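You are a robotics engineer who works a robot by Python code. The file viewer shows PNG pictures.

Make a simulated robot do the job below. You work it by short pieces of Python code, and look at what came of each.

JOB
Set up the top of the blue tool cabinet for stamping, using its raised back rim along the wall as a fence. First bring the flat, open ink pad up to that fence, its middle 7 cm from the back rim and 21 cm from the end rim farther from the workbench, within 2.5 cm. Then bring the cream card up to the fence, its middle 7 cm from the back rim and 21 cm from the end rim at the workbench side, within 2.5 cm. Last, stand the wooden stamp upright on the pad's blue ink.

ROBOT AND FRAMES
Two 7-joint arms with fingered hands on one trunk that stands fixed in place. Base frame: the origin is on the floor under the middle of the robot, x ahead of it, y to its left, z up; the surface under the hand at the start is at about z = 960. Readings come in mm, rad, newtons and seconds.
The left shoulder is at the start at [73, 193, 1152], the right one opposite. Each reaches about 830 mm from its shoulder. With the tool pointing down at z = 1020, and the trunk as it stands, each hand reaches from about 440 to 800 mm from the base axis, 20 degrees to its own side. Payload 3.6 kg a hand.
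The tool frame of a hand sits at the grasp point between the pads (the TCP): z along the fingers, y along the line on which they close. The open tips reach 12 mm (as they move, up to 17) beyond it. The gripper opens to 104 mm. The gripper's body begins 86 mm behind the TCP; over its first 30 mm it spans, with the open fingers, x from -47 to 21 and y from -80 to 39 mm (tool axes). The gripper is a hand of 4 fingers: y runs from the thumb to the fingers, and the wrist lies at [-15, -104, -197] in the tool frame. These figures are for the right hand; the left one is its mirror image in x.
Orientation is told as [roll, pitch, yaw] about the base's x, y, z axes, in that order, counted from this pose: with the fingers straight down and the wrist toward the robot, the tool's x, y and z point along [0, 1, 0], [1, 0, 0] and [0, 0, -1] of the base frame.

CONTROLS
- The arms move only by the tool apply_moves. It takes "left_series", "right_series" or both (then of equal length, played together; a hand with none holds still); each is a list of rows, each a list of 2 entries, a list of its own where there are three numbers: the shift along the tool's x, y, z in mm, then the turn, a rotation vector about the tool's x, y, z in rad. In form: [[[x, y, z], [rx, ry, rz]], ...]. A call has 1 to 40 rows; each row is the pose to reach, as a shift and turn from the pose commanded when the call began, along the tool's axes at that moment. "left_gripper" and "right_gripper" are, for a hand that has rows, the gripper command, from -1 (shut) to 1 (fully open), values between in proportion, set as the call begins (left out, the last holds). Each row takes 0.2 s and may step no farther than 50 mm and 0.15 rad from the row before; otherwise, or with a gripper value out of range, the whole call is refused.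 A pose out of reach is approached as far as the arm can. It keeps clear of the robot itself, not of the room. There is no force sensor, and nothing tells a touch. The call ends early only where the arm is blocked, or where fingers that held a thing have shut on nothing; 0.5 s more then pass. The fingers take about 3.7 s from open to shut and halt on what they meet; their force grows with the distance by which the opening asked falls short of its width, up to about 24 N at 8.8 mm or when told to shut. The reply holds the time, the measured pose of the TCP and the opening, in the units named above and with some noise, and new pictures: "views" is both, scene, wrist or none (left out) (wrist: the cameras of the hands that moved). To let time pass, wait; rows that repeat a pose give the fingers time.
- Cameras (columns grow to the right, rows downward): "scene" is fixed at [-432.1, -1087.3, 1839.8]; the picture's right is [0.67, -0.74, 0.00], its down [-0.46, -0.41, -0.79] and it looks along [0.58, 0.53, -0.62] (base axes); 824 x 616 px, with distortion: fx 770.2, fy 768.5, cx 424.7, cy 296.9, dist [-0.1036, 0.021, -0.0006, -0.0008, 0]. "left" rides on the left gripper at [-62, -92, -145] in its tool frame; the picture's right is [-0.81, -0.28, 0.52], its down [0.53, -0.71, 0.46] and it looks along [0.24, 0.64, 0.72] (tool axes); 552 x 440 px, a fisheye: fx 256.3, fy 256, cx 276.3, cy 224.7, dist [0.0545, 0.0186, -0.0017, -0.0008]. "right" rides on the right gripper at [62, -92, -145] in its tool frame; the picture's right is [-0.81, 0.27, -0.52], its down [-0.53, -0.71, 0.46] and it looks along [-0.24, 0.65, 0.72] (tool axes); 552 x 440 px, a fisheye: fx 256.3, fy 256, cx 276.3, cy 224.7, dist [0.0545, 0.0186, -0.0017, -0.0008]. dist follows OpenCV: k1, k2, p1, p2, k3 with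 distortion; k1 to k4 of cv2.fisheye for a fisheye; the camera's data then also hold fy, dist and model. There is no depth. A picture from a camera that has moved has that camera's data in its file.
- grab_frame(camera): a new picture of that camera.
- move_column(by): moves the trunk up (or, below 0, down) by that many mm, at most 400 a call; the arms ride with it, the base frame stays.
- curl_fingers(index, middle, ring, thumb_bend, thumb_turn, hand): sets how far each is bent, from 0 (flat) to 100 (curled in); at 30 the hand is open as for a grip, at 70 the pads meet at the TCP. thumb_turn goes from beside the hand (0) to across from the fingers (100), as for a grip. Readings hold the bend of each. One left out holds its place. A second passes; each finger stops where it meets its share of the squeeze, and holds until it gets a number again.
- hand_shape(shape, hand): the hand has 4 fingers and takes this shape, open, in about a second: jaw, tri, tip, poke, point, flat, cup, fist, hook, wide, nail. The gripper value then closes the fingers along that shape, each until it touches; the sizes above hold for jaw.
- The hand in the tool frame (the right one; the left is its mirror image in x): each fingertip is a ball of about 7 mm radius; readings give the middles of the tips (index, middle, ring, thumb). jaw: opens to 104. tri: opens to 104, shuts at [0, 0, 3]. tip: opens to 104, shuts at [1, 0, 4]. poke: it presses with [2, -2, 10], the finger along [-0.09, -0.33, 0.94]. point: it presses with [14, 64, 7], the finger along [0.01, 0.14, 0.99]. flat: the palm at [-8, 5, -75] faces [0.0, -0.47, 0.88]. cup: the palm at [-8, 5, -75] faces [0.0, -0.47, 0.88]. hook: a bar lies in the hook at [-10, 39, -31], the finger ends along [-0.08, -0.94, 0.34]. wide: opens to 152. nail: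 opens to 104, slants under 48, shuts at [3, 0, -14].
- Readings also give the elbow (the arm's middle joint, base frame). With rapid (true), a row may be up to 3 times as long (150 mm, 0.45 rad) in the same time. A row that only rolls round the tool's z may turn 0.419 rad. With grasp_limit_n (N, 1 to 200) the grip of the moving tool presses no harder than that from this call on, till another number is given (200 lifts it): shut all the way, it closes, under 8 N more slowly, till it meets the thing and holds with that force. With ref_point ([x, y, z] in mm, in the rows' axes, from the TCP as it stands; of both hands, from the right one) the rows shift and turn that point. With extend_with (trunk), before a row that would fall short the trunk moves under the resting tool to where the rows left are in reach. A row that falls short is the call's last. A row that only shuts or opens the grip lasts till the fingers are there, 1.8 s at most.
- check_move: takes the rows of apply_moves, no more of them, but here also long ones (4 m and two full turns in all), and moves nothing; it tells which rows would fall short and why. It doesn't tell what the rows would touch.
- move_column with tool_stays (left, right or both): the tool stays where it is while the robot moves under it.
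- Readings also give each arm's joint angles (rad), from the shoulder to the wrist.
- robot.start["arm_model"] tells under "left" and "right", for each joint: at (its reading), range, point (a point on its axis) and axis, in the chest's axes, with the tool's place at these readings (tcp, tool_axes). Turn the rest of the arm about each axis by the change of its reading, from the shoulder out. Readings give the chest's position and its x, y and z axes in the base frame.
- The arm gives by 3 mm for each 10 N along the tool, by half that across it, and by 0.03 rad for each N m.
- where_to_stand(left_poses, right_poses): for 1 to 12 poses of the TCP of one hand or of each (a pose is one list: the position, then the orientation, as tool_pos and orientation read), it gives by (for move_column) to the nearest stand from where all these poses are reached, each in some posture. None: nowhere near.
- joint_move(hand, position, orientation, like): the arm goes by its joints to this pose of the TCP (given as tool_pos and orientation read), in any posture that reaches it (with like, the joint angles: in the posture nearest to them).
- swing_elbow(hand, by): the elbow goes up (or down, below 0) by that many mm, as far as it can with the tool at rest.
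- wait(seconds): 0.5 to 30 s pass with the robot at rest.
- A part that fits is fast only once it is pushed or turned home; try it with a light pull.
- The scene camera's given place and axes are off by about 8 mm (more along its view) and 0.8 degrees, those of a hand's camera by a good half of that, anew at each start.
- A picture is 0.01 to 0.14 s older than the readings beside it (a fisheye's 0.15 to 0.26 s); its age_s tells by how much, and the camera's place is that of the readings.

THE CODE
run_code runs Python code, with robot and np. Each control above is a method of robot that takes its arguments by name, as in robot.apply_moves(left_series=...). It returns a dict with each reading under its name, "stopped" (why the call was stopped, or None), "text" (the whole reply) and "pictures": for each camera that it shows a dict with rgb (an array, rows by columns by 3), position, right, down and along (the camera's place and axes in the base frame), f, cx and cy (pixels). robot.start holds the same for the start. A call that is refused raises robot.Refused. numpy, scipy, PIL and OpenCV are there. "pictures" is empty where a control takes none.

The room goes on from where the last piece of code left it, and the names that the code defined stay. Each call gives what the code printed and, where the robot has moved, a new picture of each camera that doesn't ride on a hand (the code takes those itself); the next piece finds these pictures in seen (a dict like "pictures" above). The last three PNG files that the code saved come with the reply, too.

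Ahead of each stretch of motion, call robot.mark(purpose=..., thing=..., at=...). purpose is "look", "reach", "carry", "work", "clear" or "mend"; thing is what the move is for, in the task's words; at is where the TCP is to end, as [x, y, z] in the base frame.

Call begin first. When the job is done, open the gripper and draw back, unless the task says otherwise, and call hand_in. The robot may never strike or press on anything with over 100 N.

Request:
begin()

```text
The code runs in /workdir/runs/start0.
time_s: 0.0
left_tool_pos: [469.3, -55.5, 1178.8]
left_orientation: [-0.001, 0.001, 0.001]
left_gripper_width: 103.5
left_shape: jaw
left_bend: [30.0, 30.0, 30.0, 30.0, 97.0]
left_fingertips: [[-6.2, 58.3, 2.7], [10.2, 59.1, 4.0], [28.3, 59.7, -0.1], [-0.5, -58.9, 2.5]]
left_joint angles: [2.697, 0.253, -1.517, 1.719, 1.546, -1.62, 1.464]
left_elbow: [324.9, 243.7, 1332.0]
right_tool_pos: [254.6, -335.0, 1249.5]
right_orientation: [0.0, 0.0, -0.001]
right_gripper_width: 103.8
right_shape: jaw
right_bend: [30.0, 30.0, 30.0, 30.0, 97.0]
right_fingertips: [[6.5, 57.9, 3.0], [-11.0, 59.1, 4.0], [-28.1, 59.3, 0.5], [-0.8, -59.0, 1.5]]
right_joint angles: [1.449, 1.88, 0.208, 2.131, 2.107, -1.815, 0.614]
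right_elbow: [5.7, -487.0, 1232.6]
trunk travel left (down, up): [-385.0, 151.0]
chest position: [56.1, 0.1, 1161.4]
chest axes: [[0.8715, 0.0, -0.4904], [0.0, 1.0, 0.0], [0.4904, 0.0, 0.8715]]
at 0 s; pictures: scene
```

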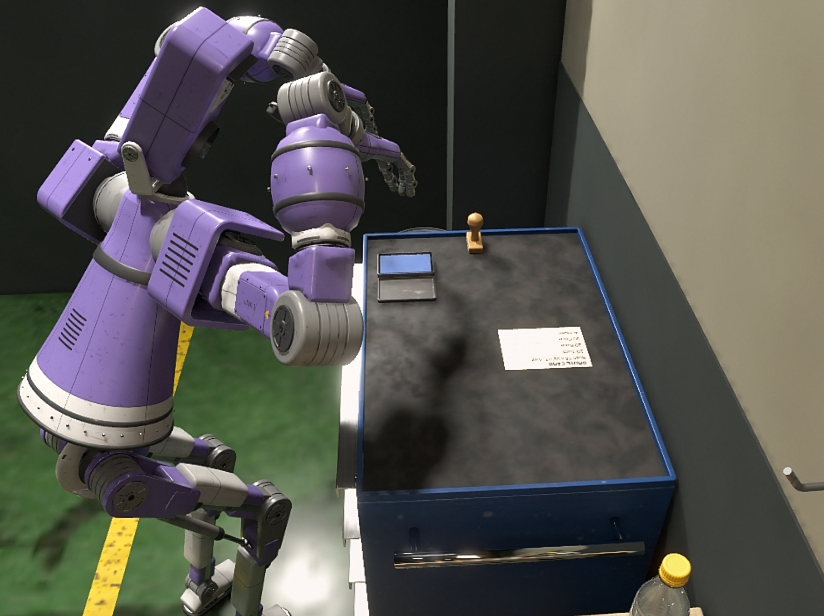

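```python
from PIL import Image
import cv2, json
print({k:v for k,v in robot.start.items() if k not in('pictures','text')})
P={}
for c in ['scene','left','right']:
    r=robot.grab_frame(camera=c)
    P[c]=r['pictures'][c]
    print(c,{k:v for k,v in P[c].items() if k!='rgb'})
    im=Image.fromarray(P[c]['rgb'])
    if c=='scene':
        im.crop((330,180,710,520)).resize((1520,1360),Image.LANCZOS).save('scene_c.png')
    else:
        im.resize((1104,880),Image.LANCZOS).save(c+'.png')
```

```text
{'stopped': None, 'time_s': 0.0, 'left_tool_pos': [469.3, -55.5, 1178.8], 'left_orientation': [-0.001, 0.001, 0.001], 'left_gripper_width': 103.5, 'left_shape': 'jaw', 'left_bend': [30.0, 30.0, 30.0, 30.0, 97.0], 'left_fingertips': [[-6.2, 58.3, 2.7], [10.2, 59.1, 4.0], [28.3, 59.7, -0.1], [-0.5, -58.9, 2.5]], 'left_joint angles': [2.697, 0.253, -1.517, 1.719, 1.546, -1.62, 1.464], 'left_elbow': [324.9, 243.7, 1332.0], 'right_tool_pos': [254.6, -335.0, 1249.5], 'right_orientation': [0.0, 0.0, -0.001], 'right_gripper_width': 103.8, 'right_shape': 'jaw', 'right_bend': [30.0, 30.0, 30.0, 30.0, 97.0], 'right_fingertips': [[6.5, 57.9, 3.0], [-11.0, 59.1, 4.0], [-28.1, 59.3, 0.5], [-0.8, -59.0, 1.5]], 'right_joint angles': [1.449, 1.88, 0.208, 2.131, 2.107, -1.815, 0.614], 'right_elbow': [5.7, -487.0, 1232.6], 'trunk travel left (down, up)': [-385.0, 151.0], 'chest position': [56.1, 0.1, 1161.4], 'chest axes': [[0.8715, 0.0, -0.4904], [0.0, 1.0, 0.0], [0.4904, 0.0, 0.8715]], 'arm_model': {'left': {'at': [2.69671, 0.25377, -1.51756, 1.72002, 1.54654, -1.62001, 1.46485], 'range': [[-1.15192, 2.96706], [-0.40143, 2.56563], [-2.56563, 2.56563], [0.03491, 2.51327], [-2.86234, 2.86234], [-2.00713, 2.00713], [-3.00197, 3.00197]], 'point': [[20.0, 124.6, 0.0], [20.0, 192.6, 0.0], [59.0, 216.1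, 81.8], [151.7, 242.8, 279.9], [163.7, 154.3, 316.9], [163.2, -40.2, 339.7], [213.5, -40.2, 317.7]], 'axis': [[0.0, -1.0, 0.0], [-0.9027, 0.0, 0.4303], [-0.4165, -0.2511, -0.8738], [0.9072, -0.0516, -0.4176], [0.0028, 0.9932, -0.1166], [-0.3987, -0.1058, -0.911], [-0.9161, 0.0001, 0.4009]], 'slides': [False, False, False, False, False, False, False], 'tcp': [350.9, -55.3, 219.1], 'tool_axes': [[0.0, 1.0, -0.0002], [0.8715, 0.0001, 0.4904], [0.4904, -0.0001, -0.8715]]}, 'right': {'at': [1.44827, 1.88059, 0.20839, 2.1307, 2.10731, -1.81479, 0.61453], 'range': [[-1.15192, 2.96706], [-0.40143, 2.56563], [-2.56563, 2.56563], [0.03491, 2.51327], [-2.86234, 2.86234], [-2.00713, 2.00713], [-3.00197, 3.00197]], 'point': [[20.0, -124.6, 0.0], [20.0, -192.6, 0.0], [-8.3, -281.8, 3.5], [-76.6, -487.9, 40.6], [-76.4, -458.9, 132.8], [-57.6, -349.4, 294.1], [-7.2, -349.4, 272.1]], 'axis': [[0.0, -1.0, 0.0], [-0.1222, 0.0, -0.9925], [-0.3025, -0.9524, 0.0372], [-0.9501, 0.2982, -0.0916], [0.0962, 0.5593, 0.8233], [0.2305, -0.8172, 0.5282], [0.9164, -0.0003, -0.4003]], 'slides': [False, False, False, False, False, False, False], 'tcp': [130.3, -334.4, 173.5], 'tool_axes': [[0.0004, 1.0, 0.0002], [0.8712, -0.0004, 0.4909], [0.4909, 0.0, -0.8712]]}}}
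scene {'position': array([ -432.1, -1087.3,  1839.8]), 'right': array([ 0.6701, -0.7422,  0.    ]), 'down': array([-0.4576, -0.4132, -0.7873]), 'along': array([ 0.5844,  0.5276, -0.6166]), 'f': 770.2, 'cx': 424.7, 'cy': 296.9, 'fy': 768.5, 'dist': array([-0.1036,  0.021 , -0.0006, -0.0008,  0.    ]), 'model': 'radial', 'age_s': 0.1}
left {'position': array([ 376.8, -117.9, 1325.1]), 'right': array([-0.2751, -0.8108, -0.5166]), 'down': array([-0.7139,  0.5322, -0.455 ]), 'along': array([ 0.6439,  0.2437, -0.7253]), 'f': 256.3, 'cx': 276.3, 'cy': 224.7, 'fy': 256.0, 'dist': array([ 0.0545,  0.0186, -0.0017, -0.0008]), 'model': 'fisheye', 'age_s': 0.188}
right {'position': array([ 162.6, -272. , 1392.7]), 'right': array([ 0.2741, -0.8107,  0.5173]), 'down': array([-0.7129, -0.5323, -0.4566]), 'along': array([ 0.6455, -0.2436, -0.7239]), 'f': 256.3, 'cx': 276.3, 'cy': 224.7, 'fy': 256.0, 'dist': array([ 0.0545,  0.0186, -0.0017, -0.0008]), 'model': 'fisheye', 'age_s': 0.185}
at 0 s; pictures: scene_c.png, left.png, right.png
```

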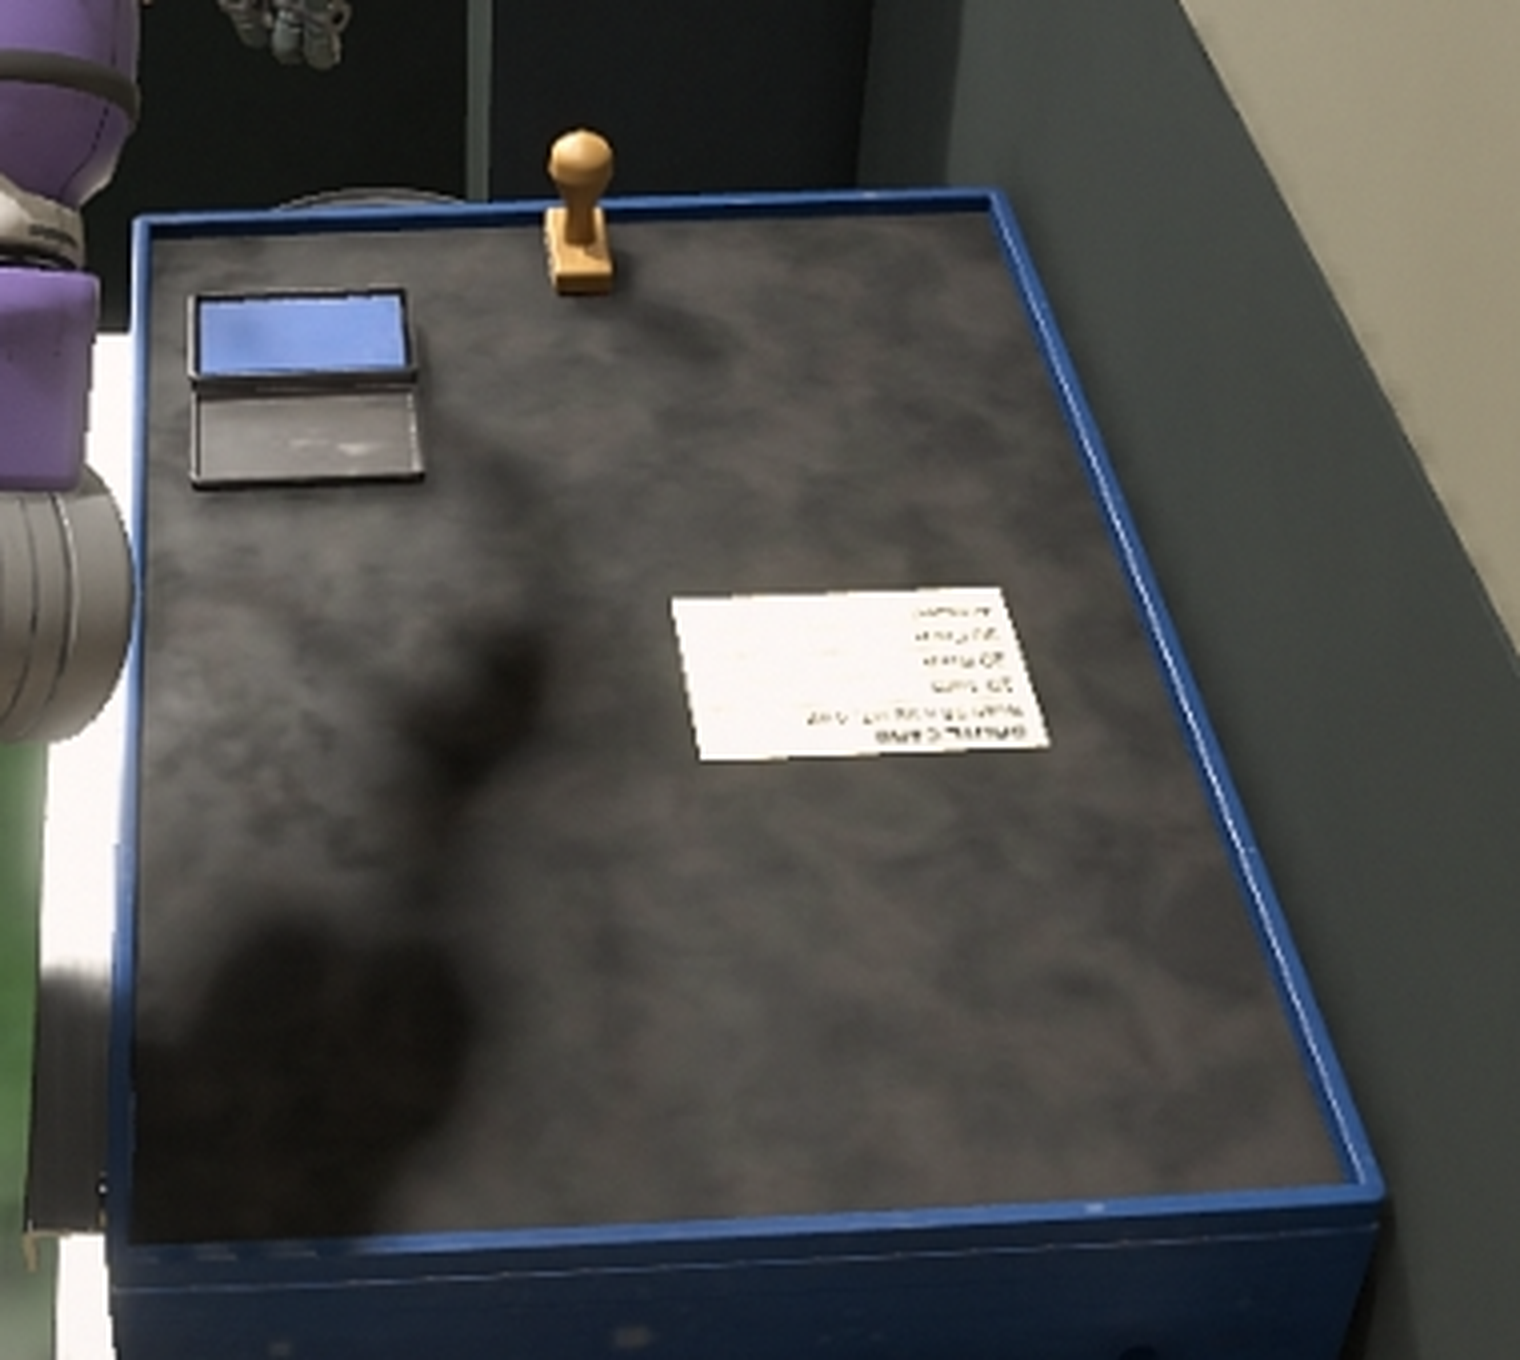

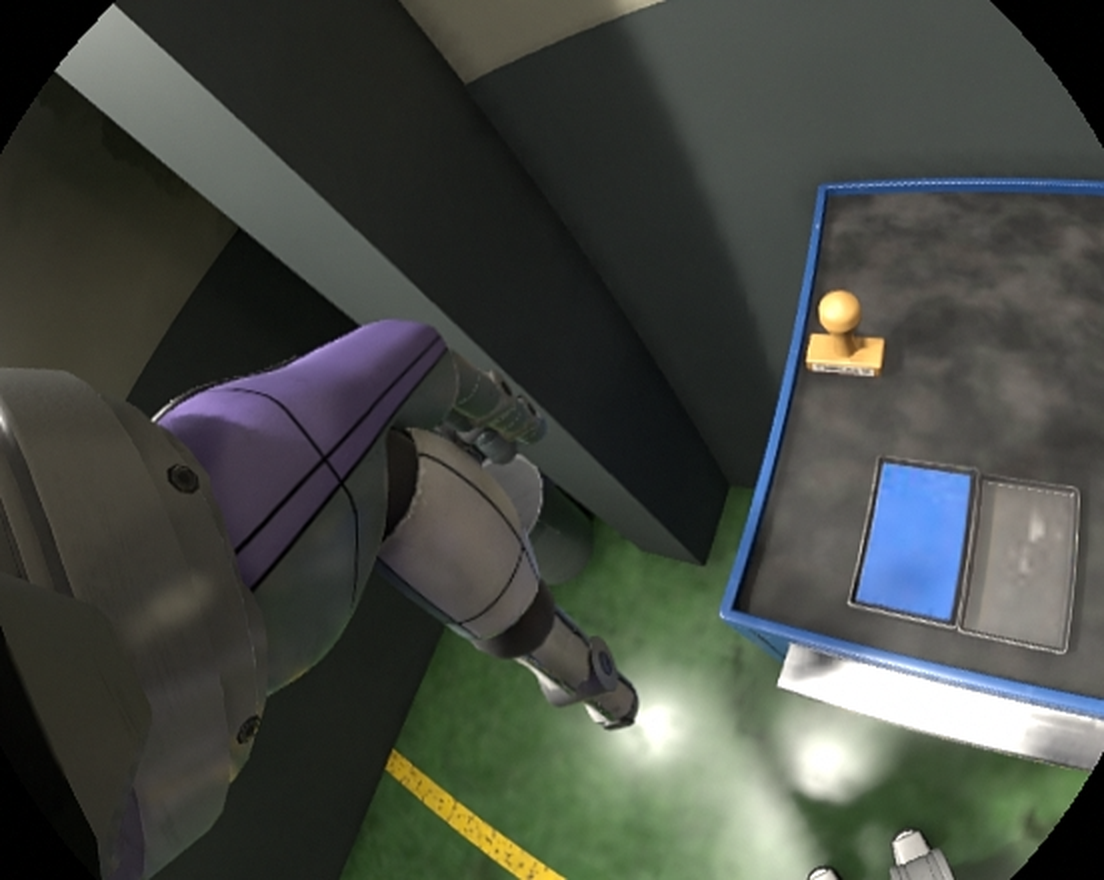

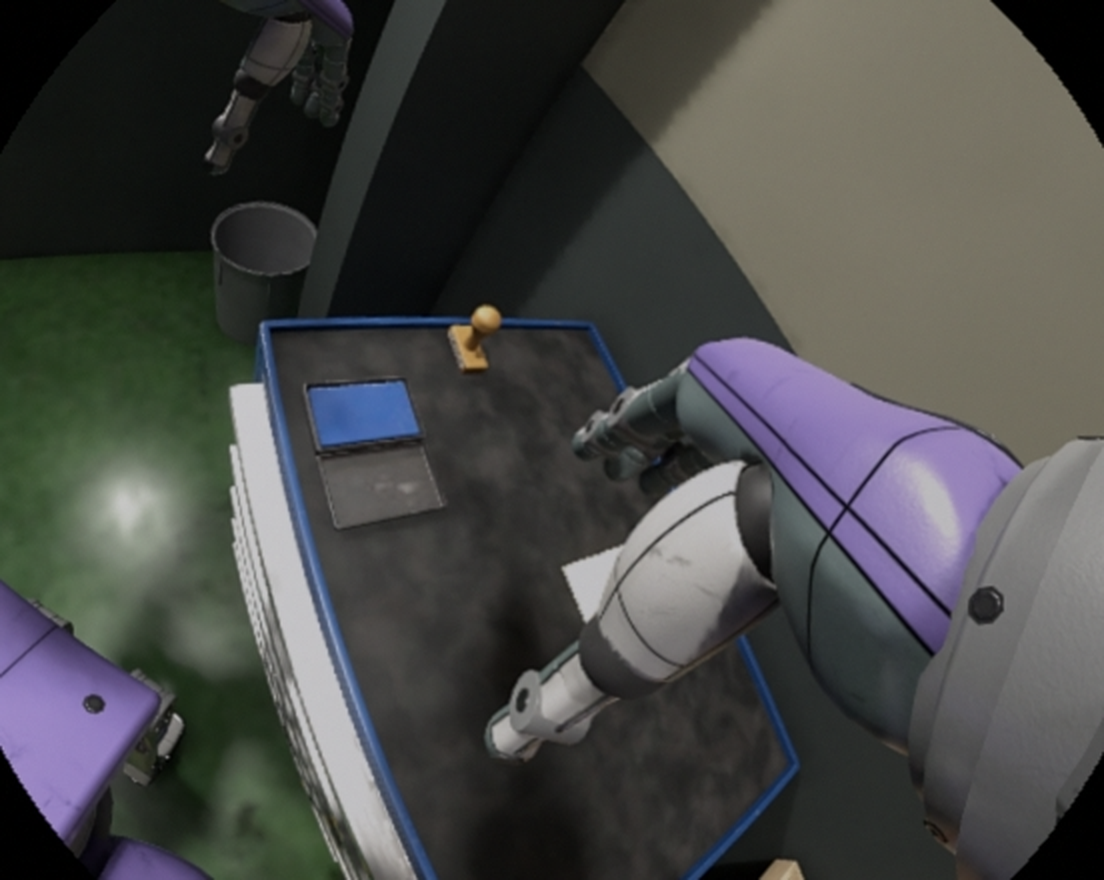

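```python
from scipy.spatial.transform import Rotation as Rot
from scipy.optimize import least_squares
from PIL import ImageDraw
np.set_printoptions(precision=1,suppress=True)
def Kof(p): return np.array([[p['f'],0,p['cx']],[0,p['fy'],p['cy']],[0,0,1.]])
def Rof(p): return np.array([p['right'],p['down'],p['along']]).T
def ray(p,uv):
    uv=np.array(uv,float).reshape(-1,1,2)
    if p['model']=='fisheye': n=cv2.fisheye.undistortPoints(uv,Kof(p),np.array(p['dist'],float))
    else: n=cv2.undistortPoints(uv,Kof(p),np.array(p['dist'],float))
    n=n.reshape(-1,2); d=np.c_[n,np.ones(len(n))]@Rof(p).T
    return d/np.linalg.norm(d,axis=1,keepdims=True)
def onz(p,uv,z):
    d=ray(p,uv); o=np.array(p['position']); t=(z-o[2])/d[:,2]
    return o+d*t[:,None]
def proj(p,X):
    X=np.array(X,float).reshape(-1,3); c=(X-np.array(p['position']))@Rof(p)
    if p['model']=='fisheye': u,_=cv2.fisheye.projectPoints(c.reshape(-1,1,3),np.zeros(3),np.zeros(3),Kof(p),np.array(p['dist'],float))
    else: u,_=cv2.projectPoints(c.reshape(-1,1,3),np.zeros(3),np.zeros(3),Kof(p),np.array(p['dist'],float))
    return u.reshape(-1,2)
def tri(obs):
    A=np.zeros((3,3));b=np.zeros(3)
    for p,uv in obs:
        d=ray(p,uv)[0];M=np.eye(3)-np.outer(d,d);A+=M;b+=M@np.array(p['position'])
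    X=np.linalg.solve(A,b)
    return X,[np.round(proj(p,X)[0]-np.array(uv),1) for p,uv in obs]
def crop(p,box,s,name,pts=None,grid=10,gain=1.0):
    a=np.clip((p['rgb']/255.)**(1/gain)*255,0,255).astype(np.uint8)
    x0,y0,x1,y1=box
    im=Image.fromarray(a).crop(box).resize(((x1-x0)*s,(y1-y0)*s),Image.BICUBIC)
    d=ImageDraw.Draw(im)
    if grid:
        for x in range((x0//grid+1)*grid,x1,grid):
            X=(x-x0+.5)*s; d.line([X,0,X,8],fill='yellow'); d.text((X+2,8),str(x),fill='yellow')
            for y in range((y0//grid+1)*grid,y1,grid):
                Y=(y-y0+.5)*s; d.ellipse([X-1,Y-1,X+1,Y+1],fill='yellow')
        for y in range((y0//grid+1)*grid,y1,grid):
            Y=(y-y0+.5)*s; d.line([0,Y,8,Y],fill='yellow'); d.text((10,Y-5),str(y),fill='yellow')
    if pts is not None:
        for u,v in pts:
            X=(u-x0+.5)*s;Y=(v-y0+.5)*s
            d.line([X-6,Y,X+6,Y],fill='red');d.line([X,Y-6,X,Y+6],fill='red')
    im.save(name)
P0=dict(P)
S=lambda x,y:(330+x/4-.5,180+y/4-.5)
H=lambda x,y:(x/2-.5,y/2-.5)
feat={'FL':[('scene',S(140,217)),('left',H(727,614)),('right',H(263,323))],
'BL':[('scene',S(997,191)),('left',H(822,187)),('right',H(592,325))],
'BR':[('scene',S(1373,1189)),('right',H(796,766))],
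'ink_far_l':[('scene',S(402,294)),('left',H(885,463)),('right',H(403,381))],
'ink_near_l':[('scene',S(200,300)),('left',H(857,600)),('right',H(310,387))],
'ink_near_r':[('scene',S(200,374)),('left',H(951,621)),('right',H(321,446))],
'ink_far_r':[('scene',S(409,365)),('left',H(972,475)),('right',H(418,432))],
'lid_near_r':[('scene',S(193,484)),('left',H(1066,652)),('right',H(336,527))],
'lid_far_r':[('scene',S(424,474)),('left',H(1079,488)),('right',H(444,505))],
'card_nl':[('scene',S(671,598)),('right',H(562,567))],
'knob':[('scene',S(581,160)),('left',H(839,311)),('right',H(486,320))]}
for k,v in feat.items(): print(k,*tri([(P0[c],uv) for c,uv in v]))
print(onz(P0['scene'],[S(671,598),S(1001,587),S(1051,745),S(700,760)],960))
print(onz(P0['scene'],[S(140,217),S(997,191),S(1373,1189),S(120,1252)],975))
crop(P0['left'],(390,130,552,340),7,'a.png',gain=1.3)
crop(P0['right'],(120,140,310,290),7,'b.png',gain=1.5)
crop(P0['scene'],(355,200,505,320),9,'c.png',gain=1.3)
```

```text
FL [491.4 -71.1 939.2] [array([-3.7,  0.3]), array([-0.8, -3.4]), array([1.6, 1. ])]
BL [ 822.  -404.   945.4] [array([ 1.1, -1. ]), array([1.2, 0.2]), array([-1.1, -0.2])]
BR [ 318.4 -885.   966.1] [array([-1.8,  1.8]), array([ 0.9, -1. ])]
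ink_far_l [ 524.5 -232.4  946.3] [array([-2.1,  0.8]), array([-1. , -2.3]), array([0.7, 0.5])]
ink_near_l [ 450.5 -158.8  947.4] [array([-3.1,  0.5]), array([-0.5, -4.1]), array([0.7, 0.8])]
ink_near_r [ 403.2 -204.7  948.1] [array([-3.6,  1. ]), array([-0.4, -3.5]), array([ 1.5, -0.1])]
ink_far_r [ 477.6 -277.6  948.6] [array([-2.7,  1.1]), array([-1.3, -2.2]), array([1.4, 0.2])]
lid_near_r [ 343.7 -258.7  943.3] [array([-3.8,  0.9]), array([-0.5, -3.2]), array([ 1.9, -0.3])]
lid_far_r [ 422.7 -337.3  943.8] [array([-2.2,  1.2]), array([-0.6, -1.5]), array([ 1.2, -0.4])]
card_nl [ 430.5 -480.9  944.7] [array([-1.1,  1.1]), array([ 0.9, -0.8])]
knob [ 625.6 -270.   998. ] [array([ 0. , -0.4]), array([-0.3, -0. ]), array([-0. ,  0.5])]
[[ 419.2 -490.9  960. ]
 [ 523.3 -595.5  960. ]
 [ 450.6 -667.8  960. ]
 [ 345.2 -563.6  960. ]]
[[ 460.6 -116.2  975. ]
 [ 775.4 -427.1  975. ]
 [ 315.4 -887.5  975. ]
 [   0.9 -575.   975. ]]
at 0 s; pictures: a.png, b.png, c.png
```

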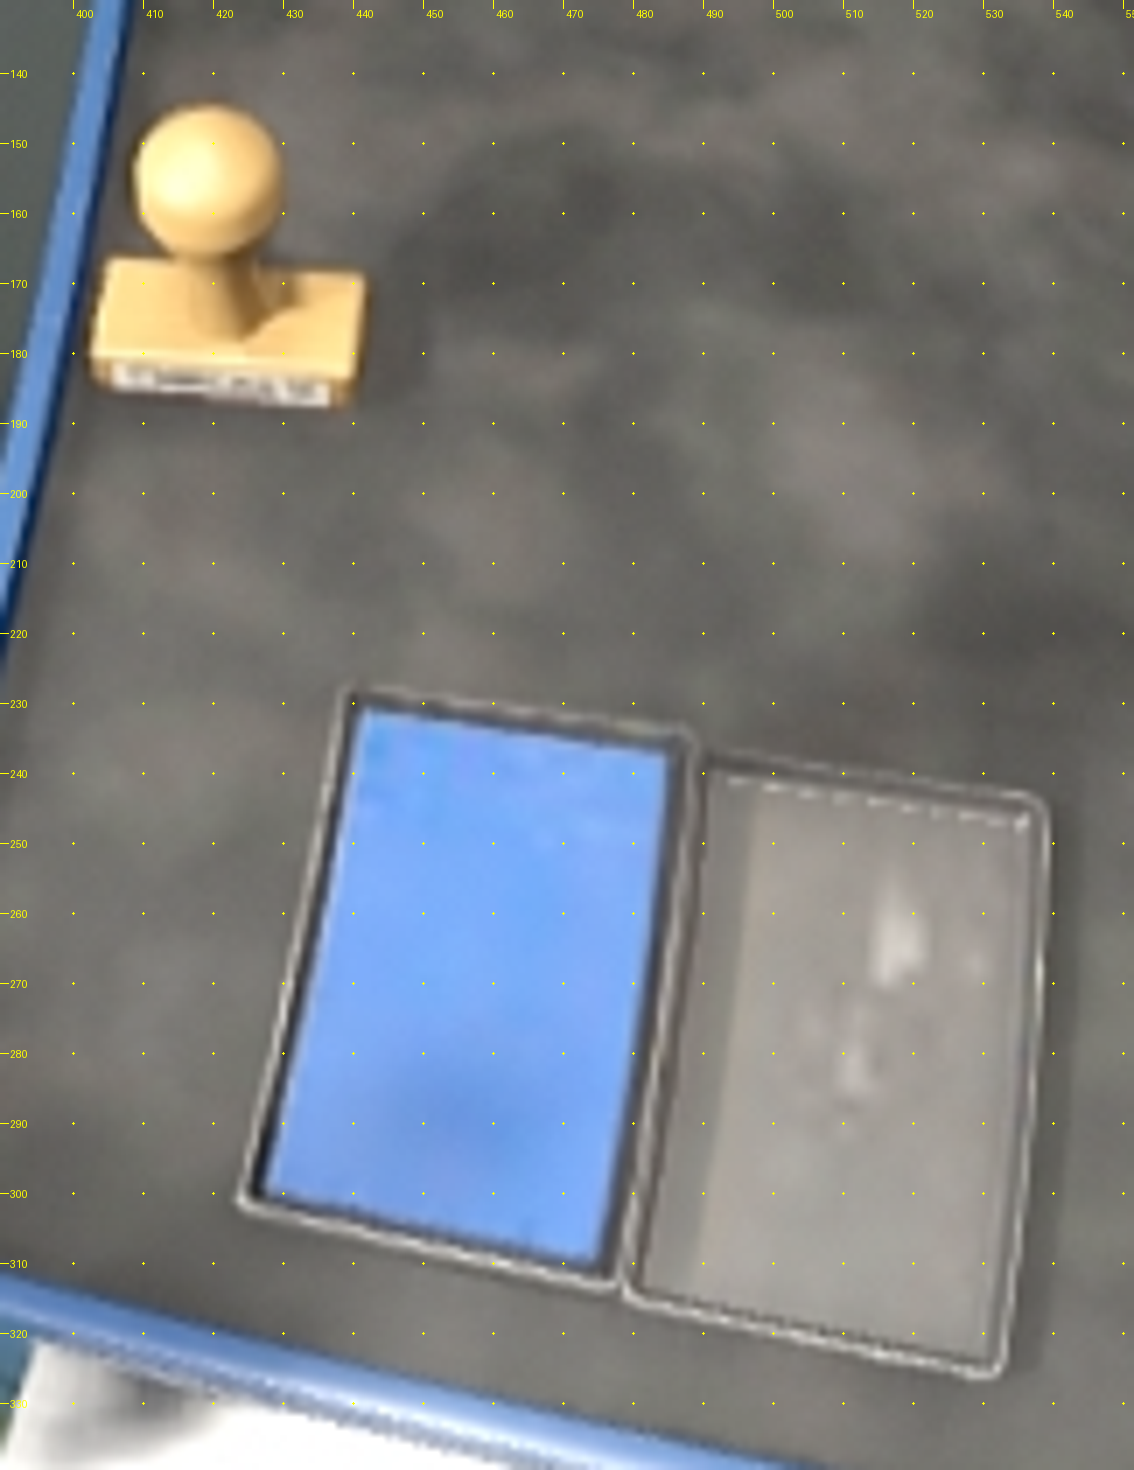

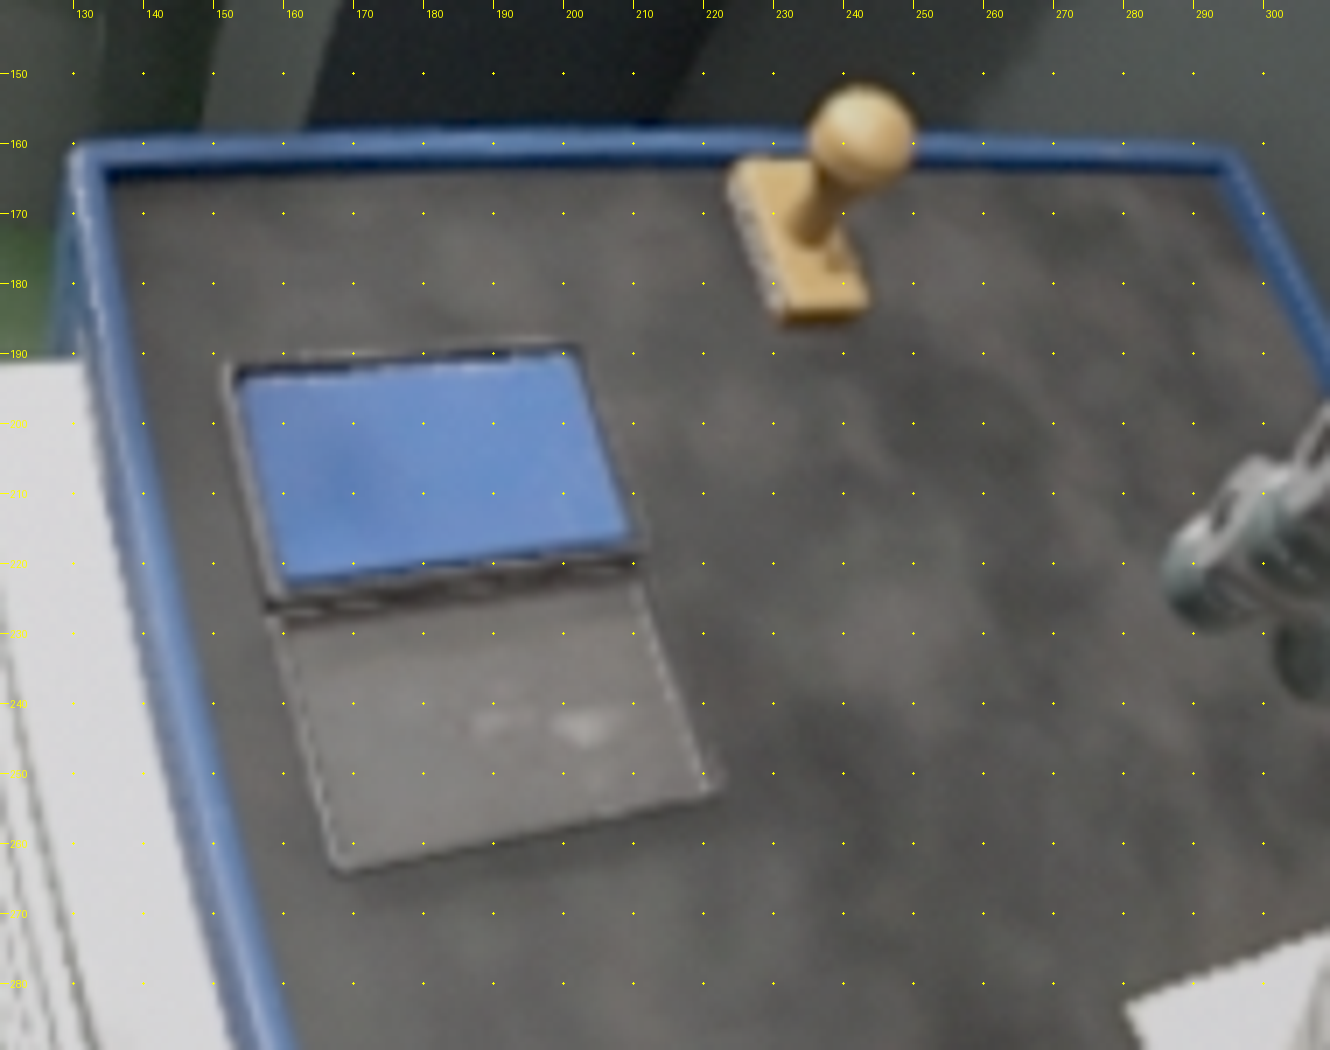

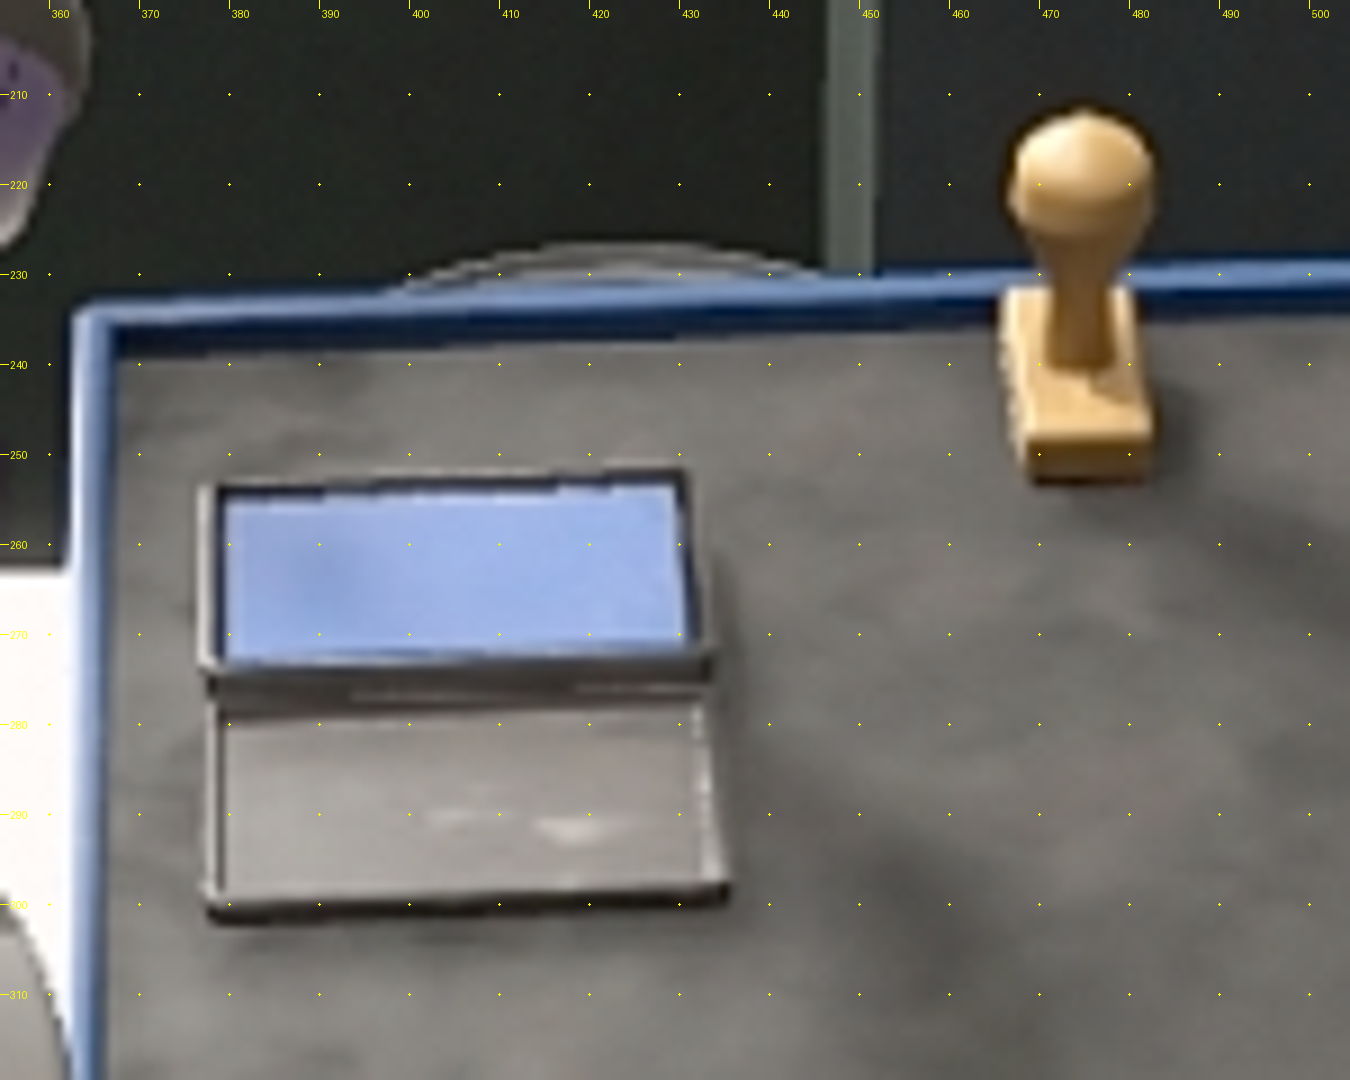

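```python
def grab(c,n=4):
    ps=[robot.grab_frame(camera=c)['pictures'][c] for i in range(n)]
    p=dict(ps[-1]); p['rgb']=np.mean([q['rgb'].astype(float) for q in ps],0).round().astype(np.uint8)
    for k in ['position','right','down','along']: p[k]=np.mean([q[k] for q in ps],0)
    return p
P0={c:grab(c,6) for c in ['scene','left','right']}
for c in P0: print(c,P0[c]['position'],P0[c]['along']*1000)
def multi(items,name,s=12,r=16,cols=4,gain=1.4):
    W=2*r*s; n=len(items); im=Image.new('RGB',(W*min(cols,n),W*((n+cols-1)//cols)))
    for i,(p,uv,pts) in enumerate(items):
        x,y=int(round(uv[0])),int(round(uv[1]))
        crop(p,(x-r,y-r,x+r,y+r),s,'/tmp/t.bmp',pts=pts,grid=5 if r<20 else 10,gain=gain)
        im.paste(Image.open('/tmp/t.bmp'),(W*(i%cols),W*(i//cols)))
    im.save(name)
sc,L,Rr=P0['scene'],P0['left'],P0['right']
multi([(sc,S(140,217),None),(sc,S(997,191),None),(sc,S(1373,1189),None),(sc,S(120,1252),None),
(L,H(727,614),None),(L,H(822,187),None),(Rr,H(263,323),None),(Rr,H(592,325),None),(Rr,H(796,766),None),(Rr,H(562,567),None),(sc,S(671,598),None),(sc,S(1051,745),None)],'a.png')
R0=np.array([[0,1,0],[1,0,0],[0,0,-1.]]).T
def Rtool(o): return Rot.from_euler('xyz',o).as_matrix()@R0
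def tips(r,h): return np.array(r[h+'_tool_pos'])+np.array(r[h+'_fingertips'])@Rtool(r[h+'_orientation']).T
st=robot.start
tl,tr=tips(st,'left'),tips(st,'right')
it=[]
for p,t in [(Rr,tr),(L,tl),(Rr,tl),(sc,tl)]:
    u=proj(p,t); print(u)
    it+= [(p,u[1],u),(p,u[3],u)]
multi(it,'b.png',s=7,r=28,gain=1.8)
```

```text
scene [ -432.1 -1087.3  1839.8] [ 584.4  527.6 -616.6]
left [ 376.8 -117.9 1325.1] [ 643.9  243.7 -725.3]
right [ 162.6 -272.  1392.7] [ 645.5 -243.6 -723.9]
[[289.7 212.9]
 [305.4 223.5]
 [322.8 231.8]
 [252.6 353. ]]
[[264.5 213.1]
 [250.2 223.4]
 [231.5 231.7]
 [305.1 350.8]]
[[163.   55.3]
 [155.5  51.4]
 [148.   44.3]
 [108.1  76.8]]
[[364.8 124.7]
 [359.3 122.8]
 [353.1 118.2]
 [318.3 143.9]]
at 0 s; pictures: a.png, b.png
```

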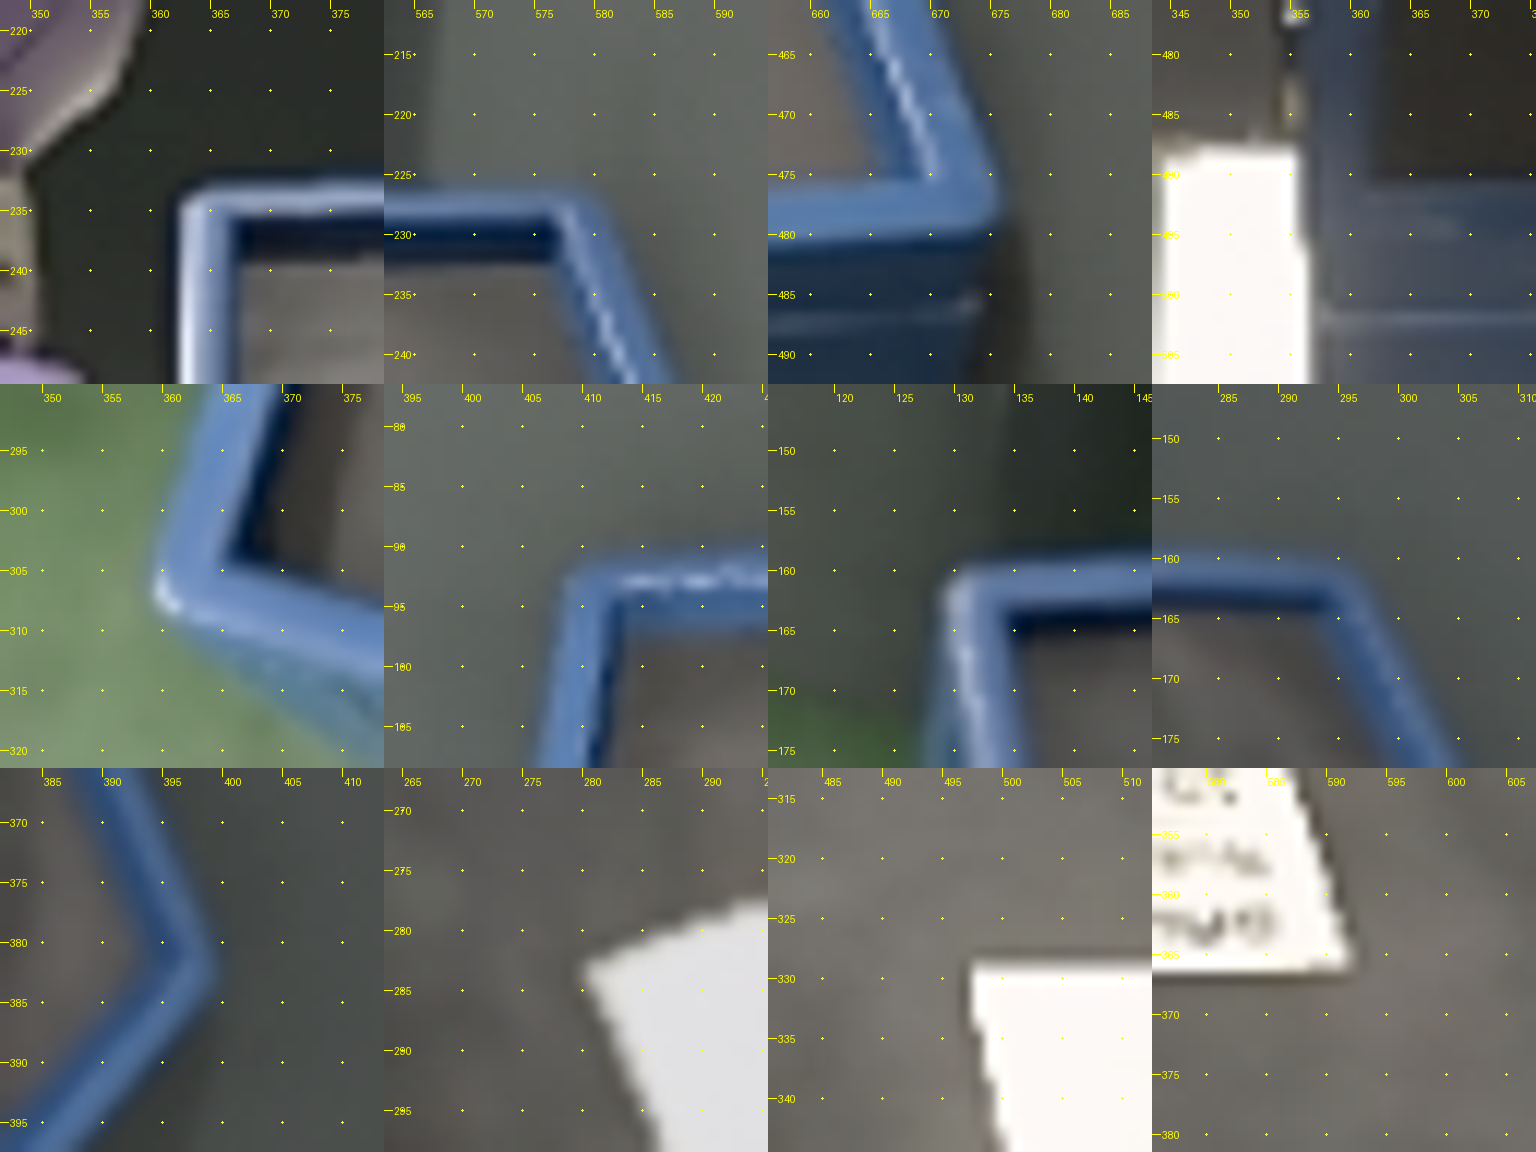

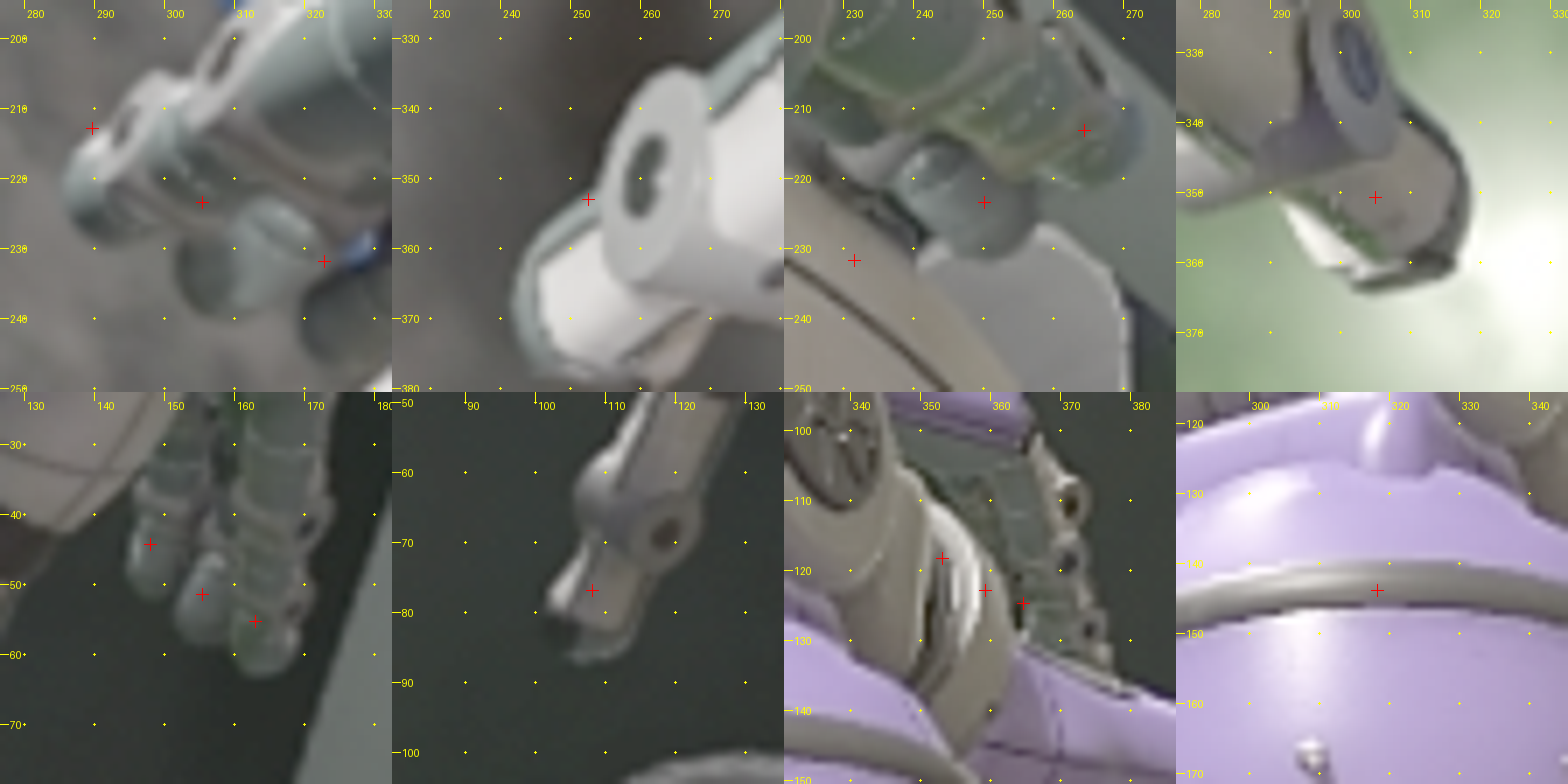

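```python
def corr(p,c):
    q=dict(p); R=Rof(p); U,_,Vt=np.linalg.svd(R); R=U@Vt
    q['position']=np.array(p['position'])+R@c[:3]
    R2=R@Rot.from_rotvec(c[3:6]).as_matrix()
    q['right'],q['down'],q['along']=R2.T
    return q
# cabinet frame: origin = rim centre-line corner front-left, u to wall, w to workbench, h above mat
par0=dict(x=485,y=-80,yaw=-np.pi/4,z=950,D=450,W=660,hr=12,
 pu=85,pw=125,pyaw=0,il=104,iw=65,ih=11, ll=110,lw=110,lh=6,
 cu=315,cw=385,cyaw=0,cl=148,cwid=105,ku=230,kw=40,kh=60)
def C2B(g,u,w,h):
    c,s=np.cos(g['yaw']),np.sin(g['yaw'])
    return np.array([g['x']+c*u+s*w,g['y']+s*u-c*w,g['z']+h])
def B2C(g,X):
    X=np.array(X,float);c,s=np.cos(g['yaw']),np.sin(g['yaw']);dx=X[...,0]-g['x'];dy=X[...,1]-g['y']
    return np.stack([c*dx+s*dy,s*dx-c*dy,X[...,2]-g['z']],-1)
def loc(g,pre,a,b,h):
    c,s=np.cos(g[pre+'yaw']),np.sin(g[pre+'yaw'])
    return C2B(g,g[pre+'u']+c*a-s*b,g[pre+'w']+s*a+c*b,h)
rim=lambda i,j:(lambda g:C2B(g,i*g['D'],j*g['W'],g['hr']))
ink=lambda i,j,pre='p':(lambda g:loc(g,pre,i*g['il']/2,j*g['iw']/2,g['ih']))
lid=lambda i,pre='p':(lambda g:loc(g,pre,i*g['ll']/2,g['lw'],g['lh']))
card=lambda i,j,pre='c':(lambda g:loc(g,pre,i*g['cl']/2,j*g['cwid']/2,0.5))
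knob=lambda g:C2B(g,g['ku'],g['kw'],g['kh'])
fix=lambda X:(lambda g:np.array(X))
OBS=[]
def ob(c,p,f,uv,s=0.7): OBS.append((c,p,f,np.array(uv,float),s))
for f,uv in [(rim(0,0),(364.3,234.5)),(rim(1,0),(578.8,227.6)),(rim(1,1),(672.6,477.3)),(rim(0,1),(358.8,493)),
 (ink(-1,-1),(379.5,255.2)),(ink(1,-1),(429.6,253.3)),(ink(1,1),(431.2,271.3)),(ink(-1,1),(379.2,273.2)),(lid(-1),(377.5,299.8)),(lid(1),(435,297.7)),
 (card(-1,-1),(497.2,329.1)),(card(1,-1),S(1001,587)),(card(1,1),(592.4,366.2)),(card(-1,1),S(700,760)),(knob,(474.7,220))]: ob('scene',sc,f,uv)
for f,uv in [(rim(0,0),(362.5,306)),(rim(1,0),(410.7,92.5)),(ink(1,-1),(441.3,230.8)),(ink(1,1),(485,237.3)),(ink(-1,1),(475,310.5)),(ink(-1,-1),(427,299.5)),(lid(-1),(532.3,326.7)),(lid(1),(539.3,243.5)),(knob,(419.2,155))]: ob('left',L,f,uv)
for f,uv in [(rim(0,0),(131.3,161.7)),(rim(1,0),(295.3,162)),(rim(1,1),(398,382.3)),(ink(-1,-1),(153.5,193.8)),(ink(1,-1),(201,190)),(ink(1,1),(209.5,216.7)),(ink(-1,1),(160,223.3)),(lid(-1),(167.3,264)),(lid(1),(222.3,252.3)),(card(-1,-1),(280,283)),(knob,(242.6,159.3))]: ob('right',Rr,f,uv)
for X,uv in zip(tr,[(292.5,222),(308.5,233),(326.5,240),(254,367)]): ob('right',Rr,fix(X),uv,1.5)
for X,uv in zip(tl,[(164,58.5),(155.5,54.5),(148,48),(108,81)]): ob('right',Rr,fix(X),uv,1.5)
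for X,uv in zip(tl[[0,1,3]],[(265,214),(250,224),(306,352.5)]): ob('left',L,fix(X),uv,1.5)
cams=['scene','left','right']
PRI={'hr':(12,4),'ih':(11,4),'lh':(6,3)}
def BA(g0,verbose=True):
    keys=list(g0)
    def un(x): return dict(zip(keys,x[18:])),{c:x[6*i:6*i+6] for i,c in enumerate(cams)}
    def res(x):
        g,cc=un(x); r=[]
        for c,p,f,uv,s in OBS: r+=list((proj(corr(p,cc[c]),f(g))[0]-uv)/s)
        for c in cams:
            k=1 if c=='scene' else .6
            r+=list(cc[c][:3]/(np.array([8,8,12])*k))+list(cc[c][3:]/(0.014*k))
        for k,(m,s) in PRI.items(): r.append((g[k]-m)/s)
        return np.array(r)
    x0=np.r_[np.zeros(18),[g0[k] for k in keys]]
    s=least_squares(res,x0,x_scale='jac',loss='soft_l1',f_scale=2)
    g,cc=un(s.x); sd=np.sqrt(np.diag(np.linalg.pinv(s.jac.T@s.jac)))
    if verbose:
        print('rms',np.sqrt(np.mean(s.fun**2)),'max',np.abs(s.fun).max(),np.argmax(np.abs(s.fun))//2)
        print(', '.join(f"{k}={g[k]:.3f}±{e:.3f}" if 'yaw' in k else f"{k}={g[k]:.1f}±{e:.1f}" for k,e in zip(keys,sd[18:])))
        for c in cams: print(c,cc[c][:3],np.degrees(cc[c][3:]))
    return g,cc
G,CC=BA(par0)
def ortho(c,p,name,h=0,box=(-30,480,-30,700),s=2,gain=1.3,marks=()):
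    q=corr(p,CC[c]); u0,u1,w0,w1=box
    ww,uu=np.meshgrid(np.arange(w0,w1,1/s),np.arange(u1,u0,-1/s))
    X=np.moveaxis(C2B(G,uu,ww,h+0*uu),0,-1)
    uv=proj(q,X.reshape(-1,3)).reshape(*uu.shape,2).astype(np.float32)
    a=cv2.remap(p['rgb'],uv[...,0],uv[...,1],cv2.INTER_CUBIC)
    im=Image.fromarray(((a/255.)**(1/gain)*255).astype(np.uint8)); d=ImageDraw.Draw(im)
    st=50 if s<3 else 10
    for w in range(-(-w0//st)*st,w1,st):
        d.text(((w-w0)*s,0),str(w),fill='yellow')
        for u in range(-(-u0//st)*st,u1,st):
            X,Y=(w-w0)*s,(u1-u)*s; d.ellipse([X-1,Y-1,X+1,Y+1],fill='yellow')
    for u in range(-(-u0//st)*st,u1,st): d.text((0,(u1-u)*s-5),str(u),fill='yellow')
    for u,w in marks:
        X,Y=(w-w0)*s,(u1-u)*s; d.line([X-8,Y,X+8,Y],fill='red');d.line([X,Y-8,X,Y+8],fill='red')
    im.save(name); return a
ortho('scene',sc,'a.png');ortho('left',L,'b.png',h=G['ih'],box=(-20,280,-20,280),s=4);
```

```text
rms 0.36792383832006353 max 1.3385104007655573 52
x=479.3±2.3, y=-72.7±1.9, yaw=-0.781±0.004, z=955.0±3.8, D=453.7±3.7, W=675.5±5.1, hr=9.7±1.7, pu=80.9±1.0, pw=116.1±1.4, pyaw=0.002±0.005, il=100.8±1.0, iw=63.2±0.9, ih=12.8±1.6, ll=109.3±1.2, lw=108.5±0.9, lh=7.1±1.7, cu=315.9±2.6, cw=368.7±3.2, cyaw=0.004±0.008, cl=150.7±1.7, cwid=106.7±1.9, ku=225.8±2.2, kw=43.0±1.6, kh=63.6±2.2
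scene [ 0.1  1.3 -7.2] [ 0.6 -0.6  0.1]
left [-1.2 -1.3 -0.3] [-0.1  0.3  0.1]
right [-0.5 -6.4  4.4] [ 0.3 -0.4  0. ]
at 0 s; pictures: a.png, b.png
```

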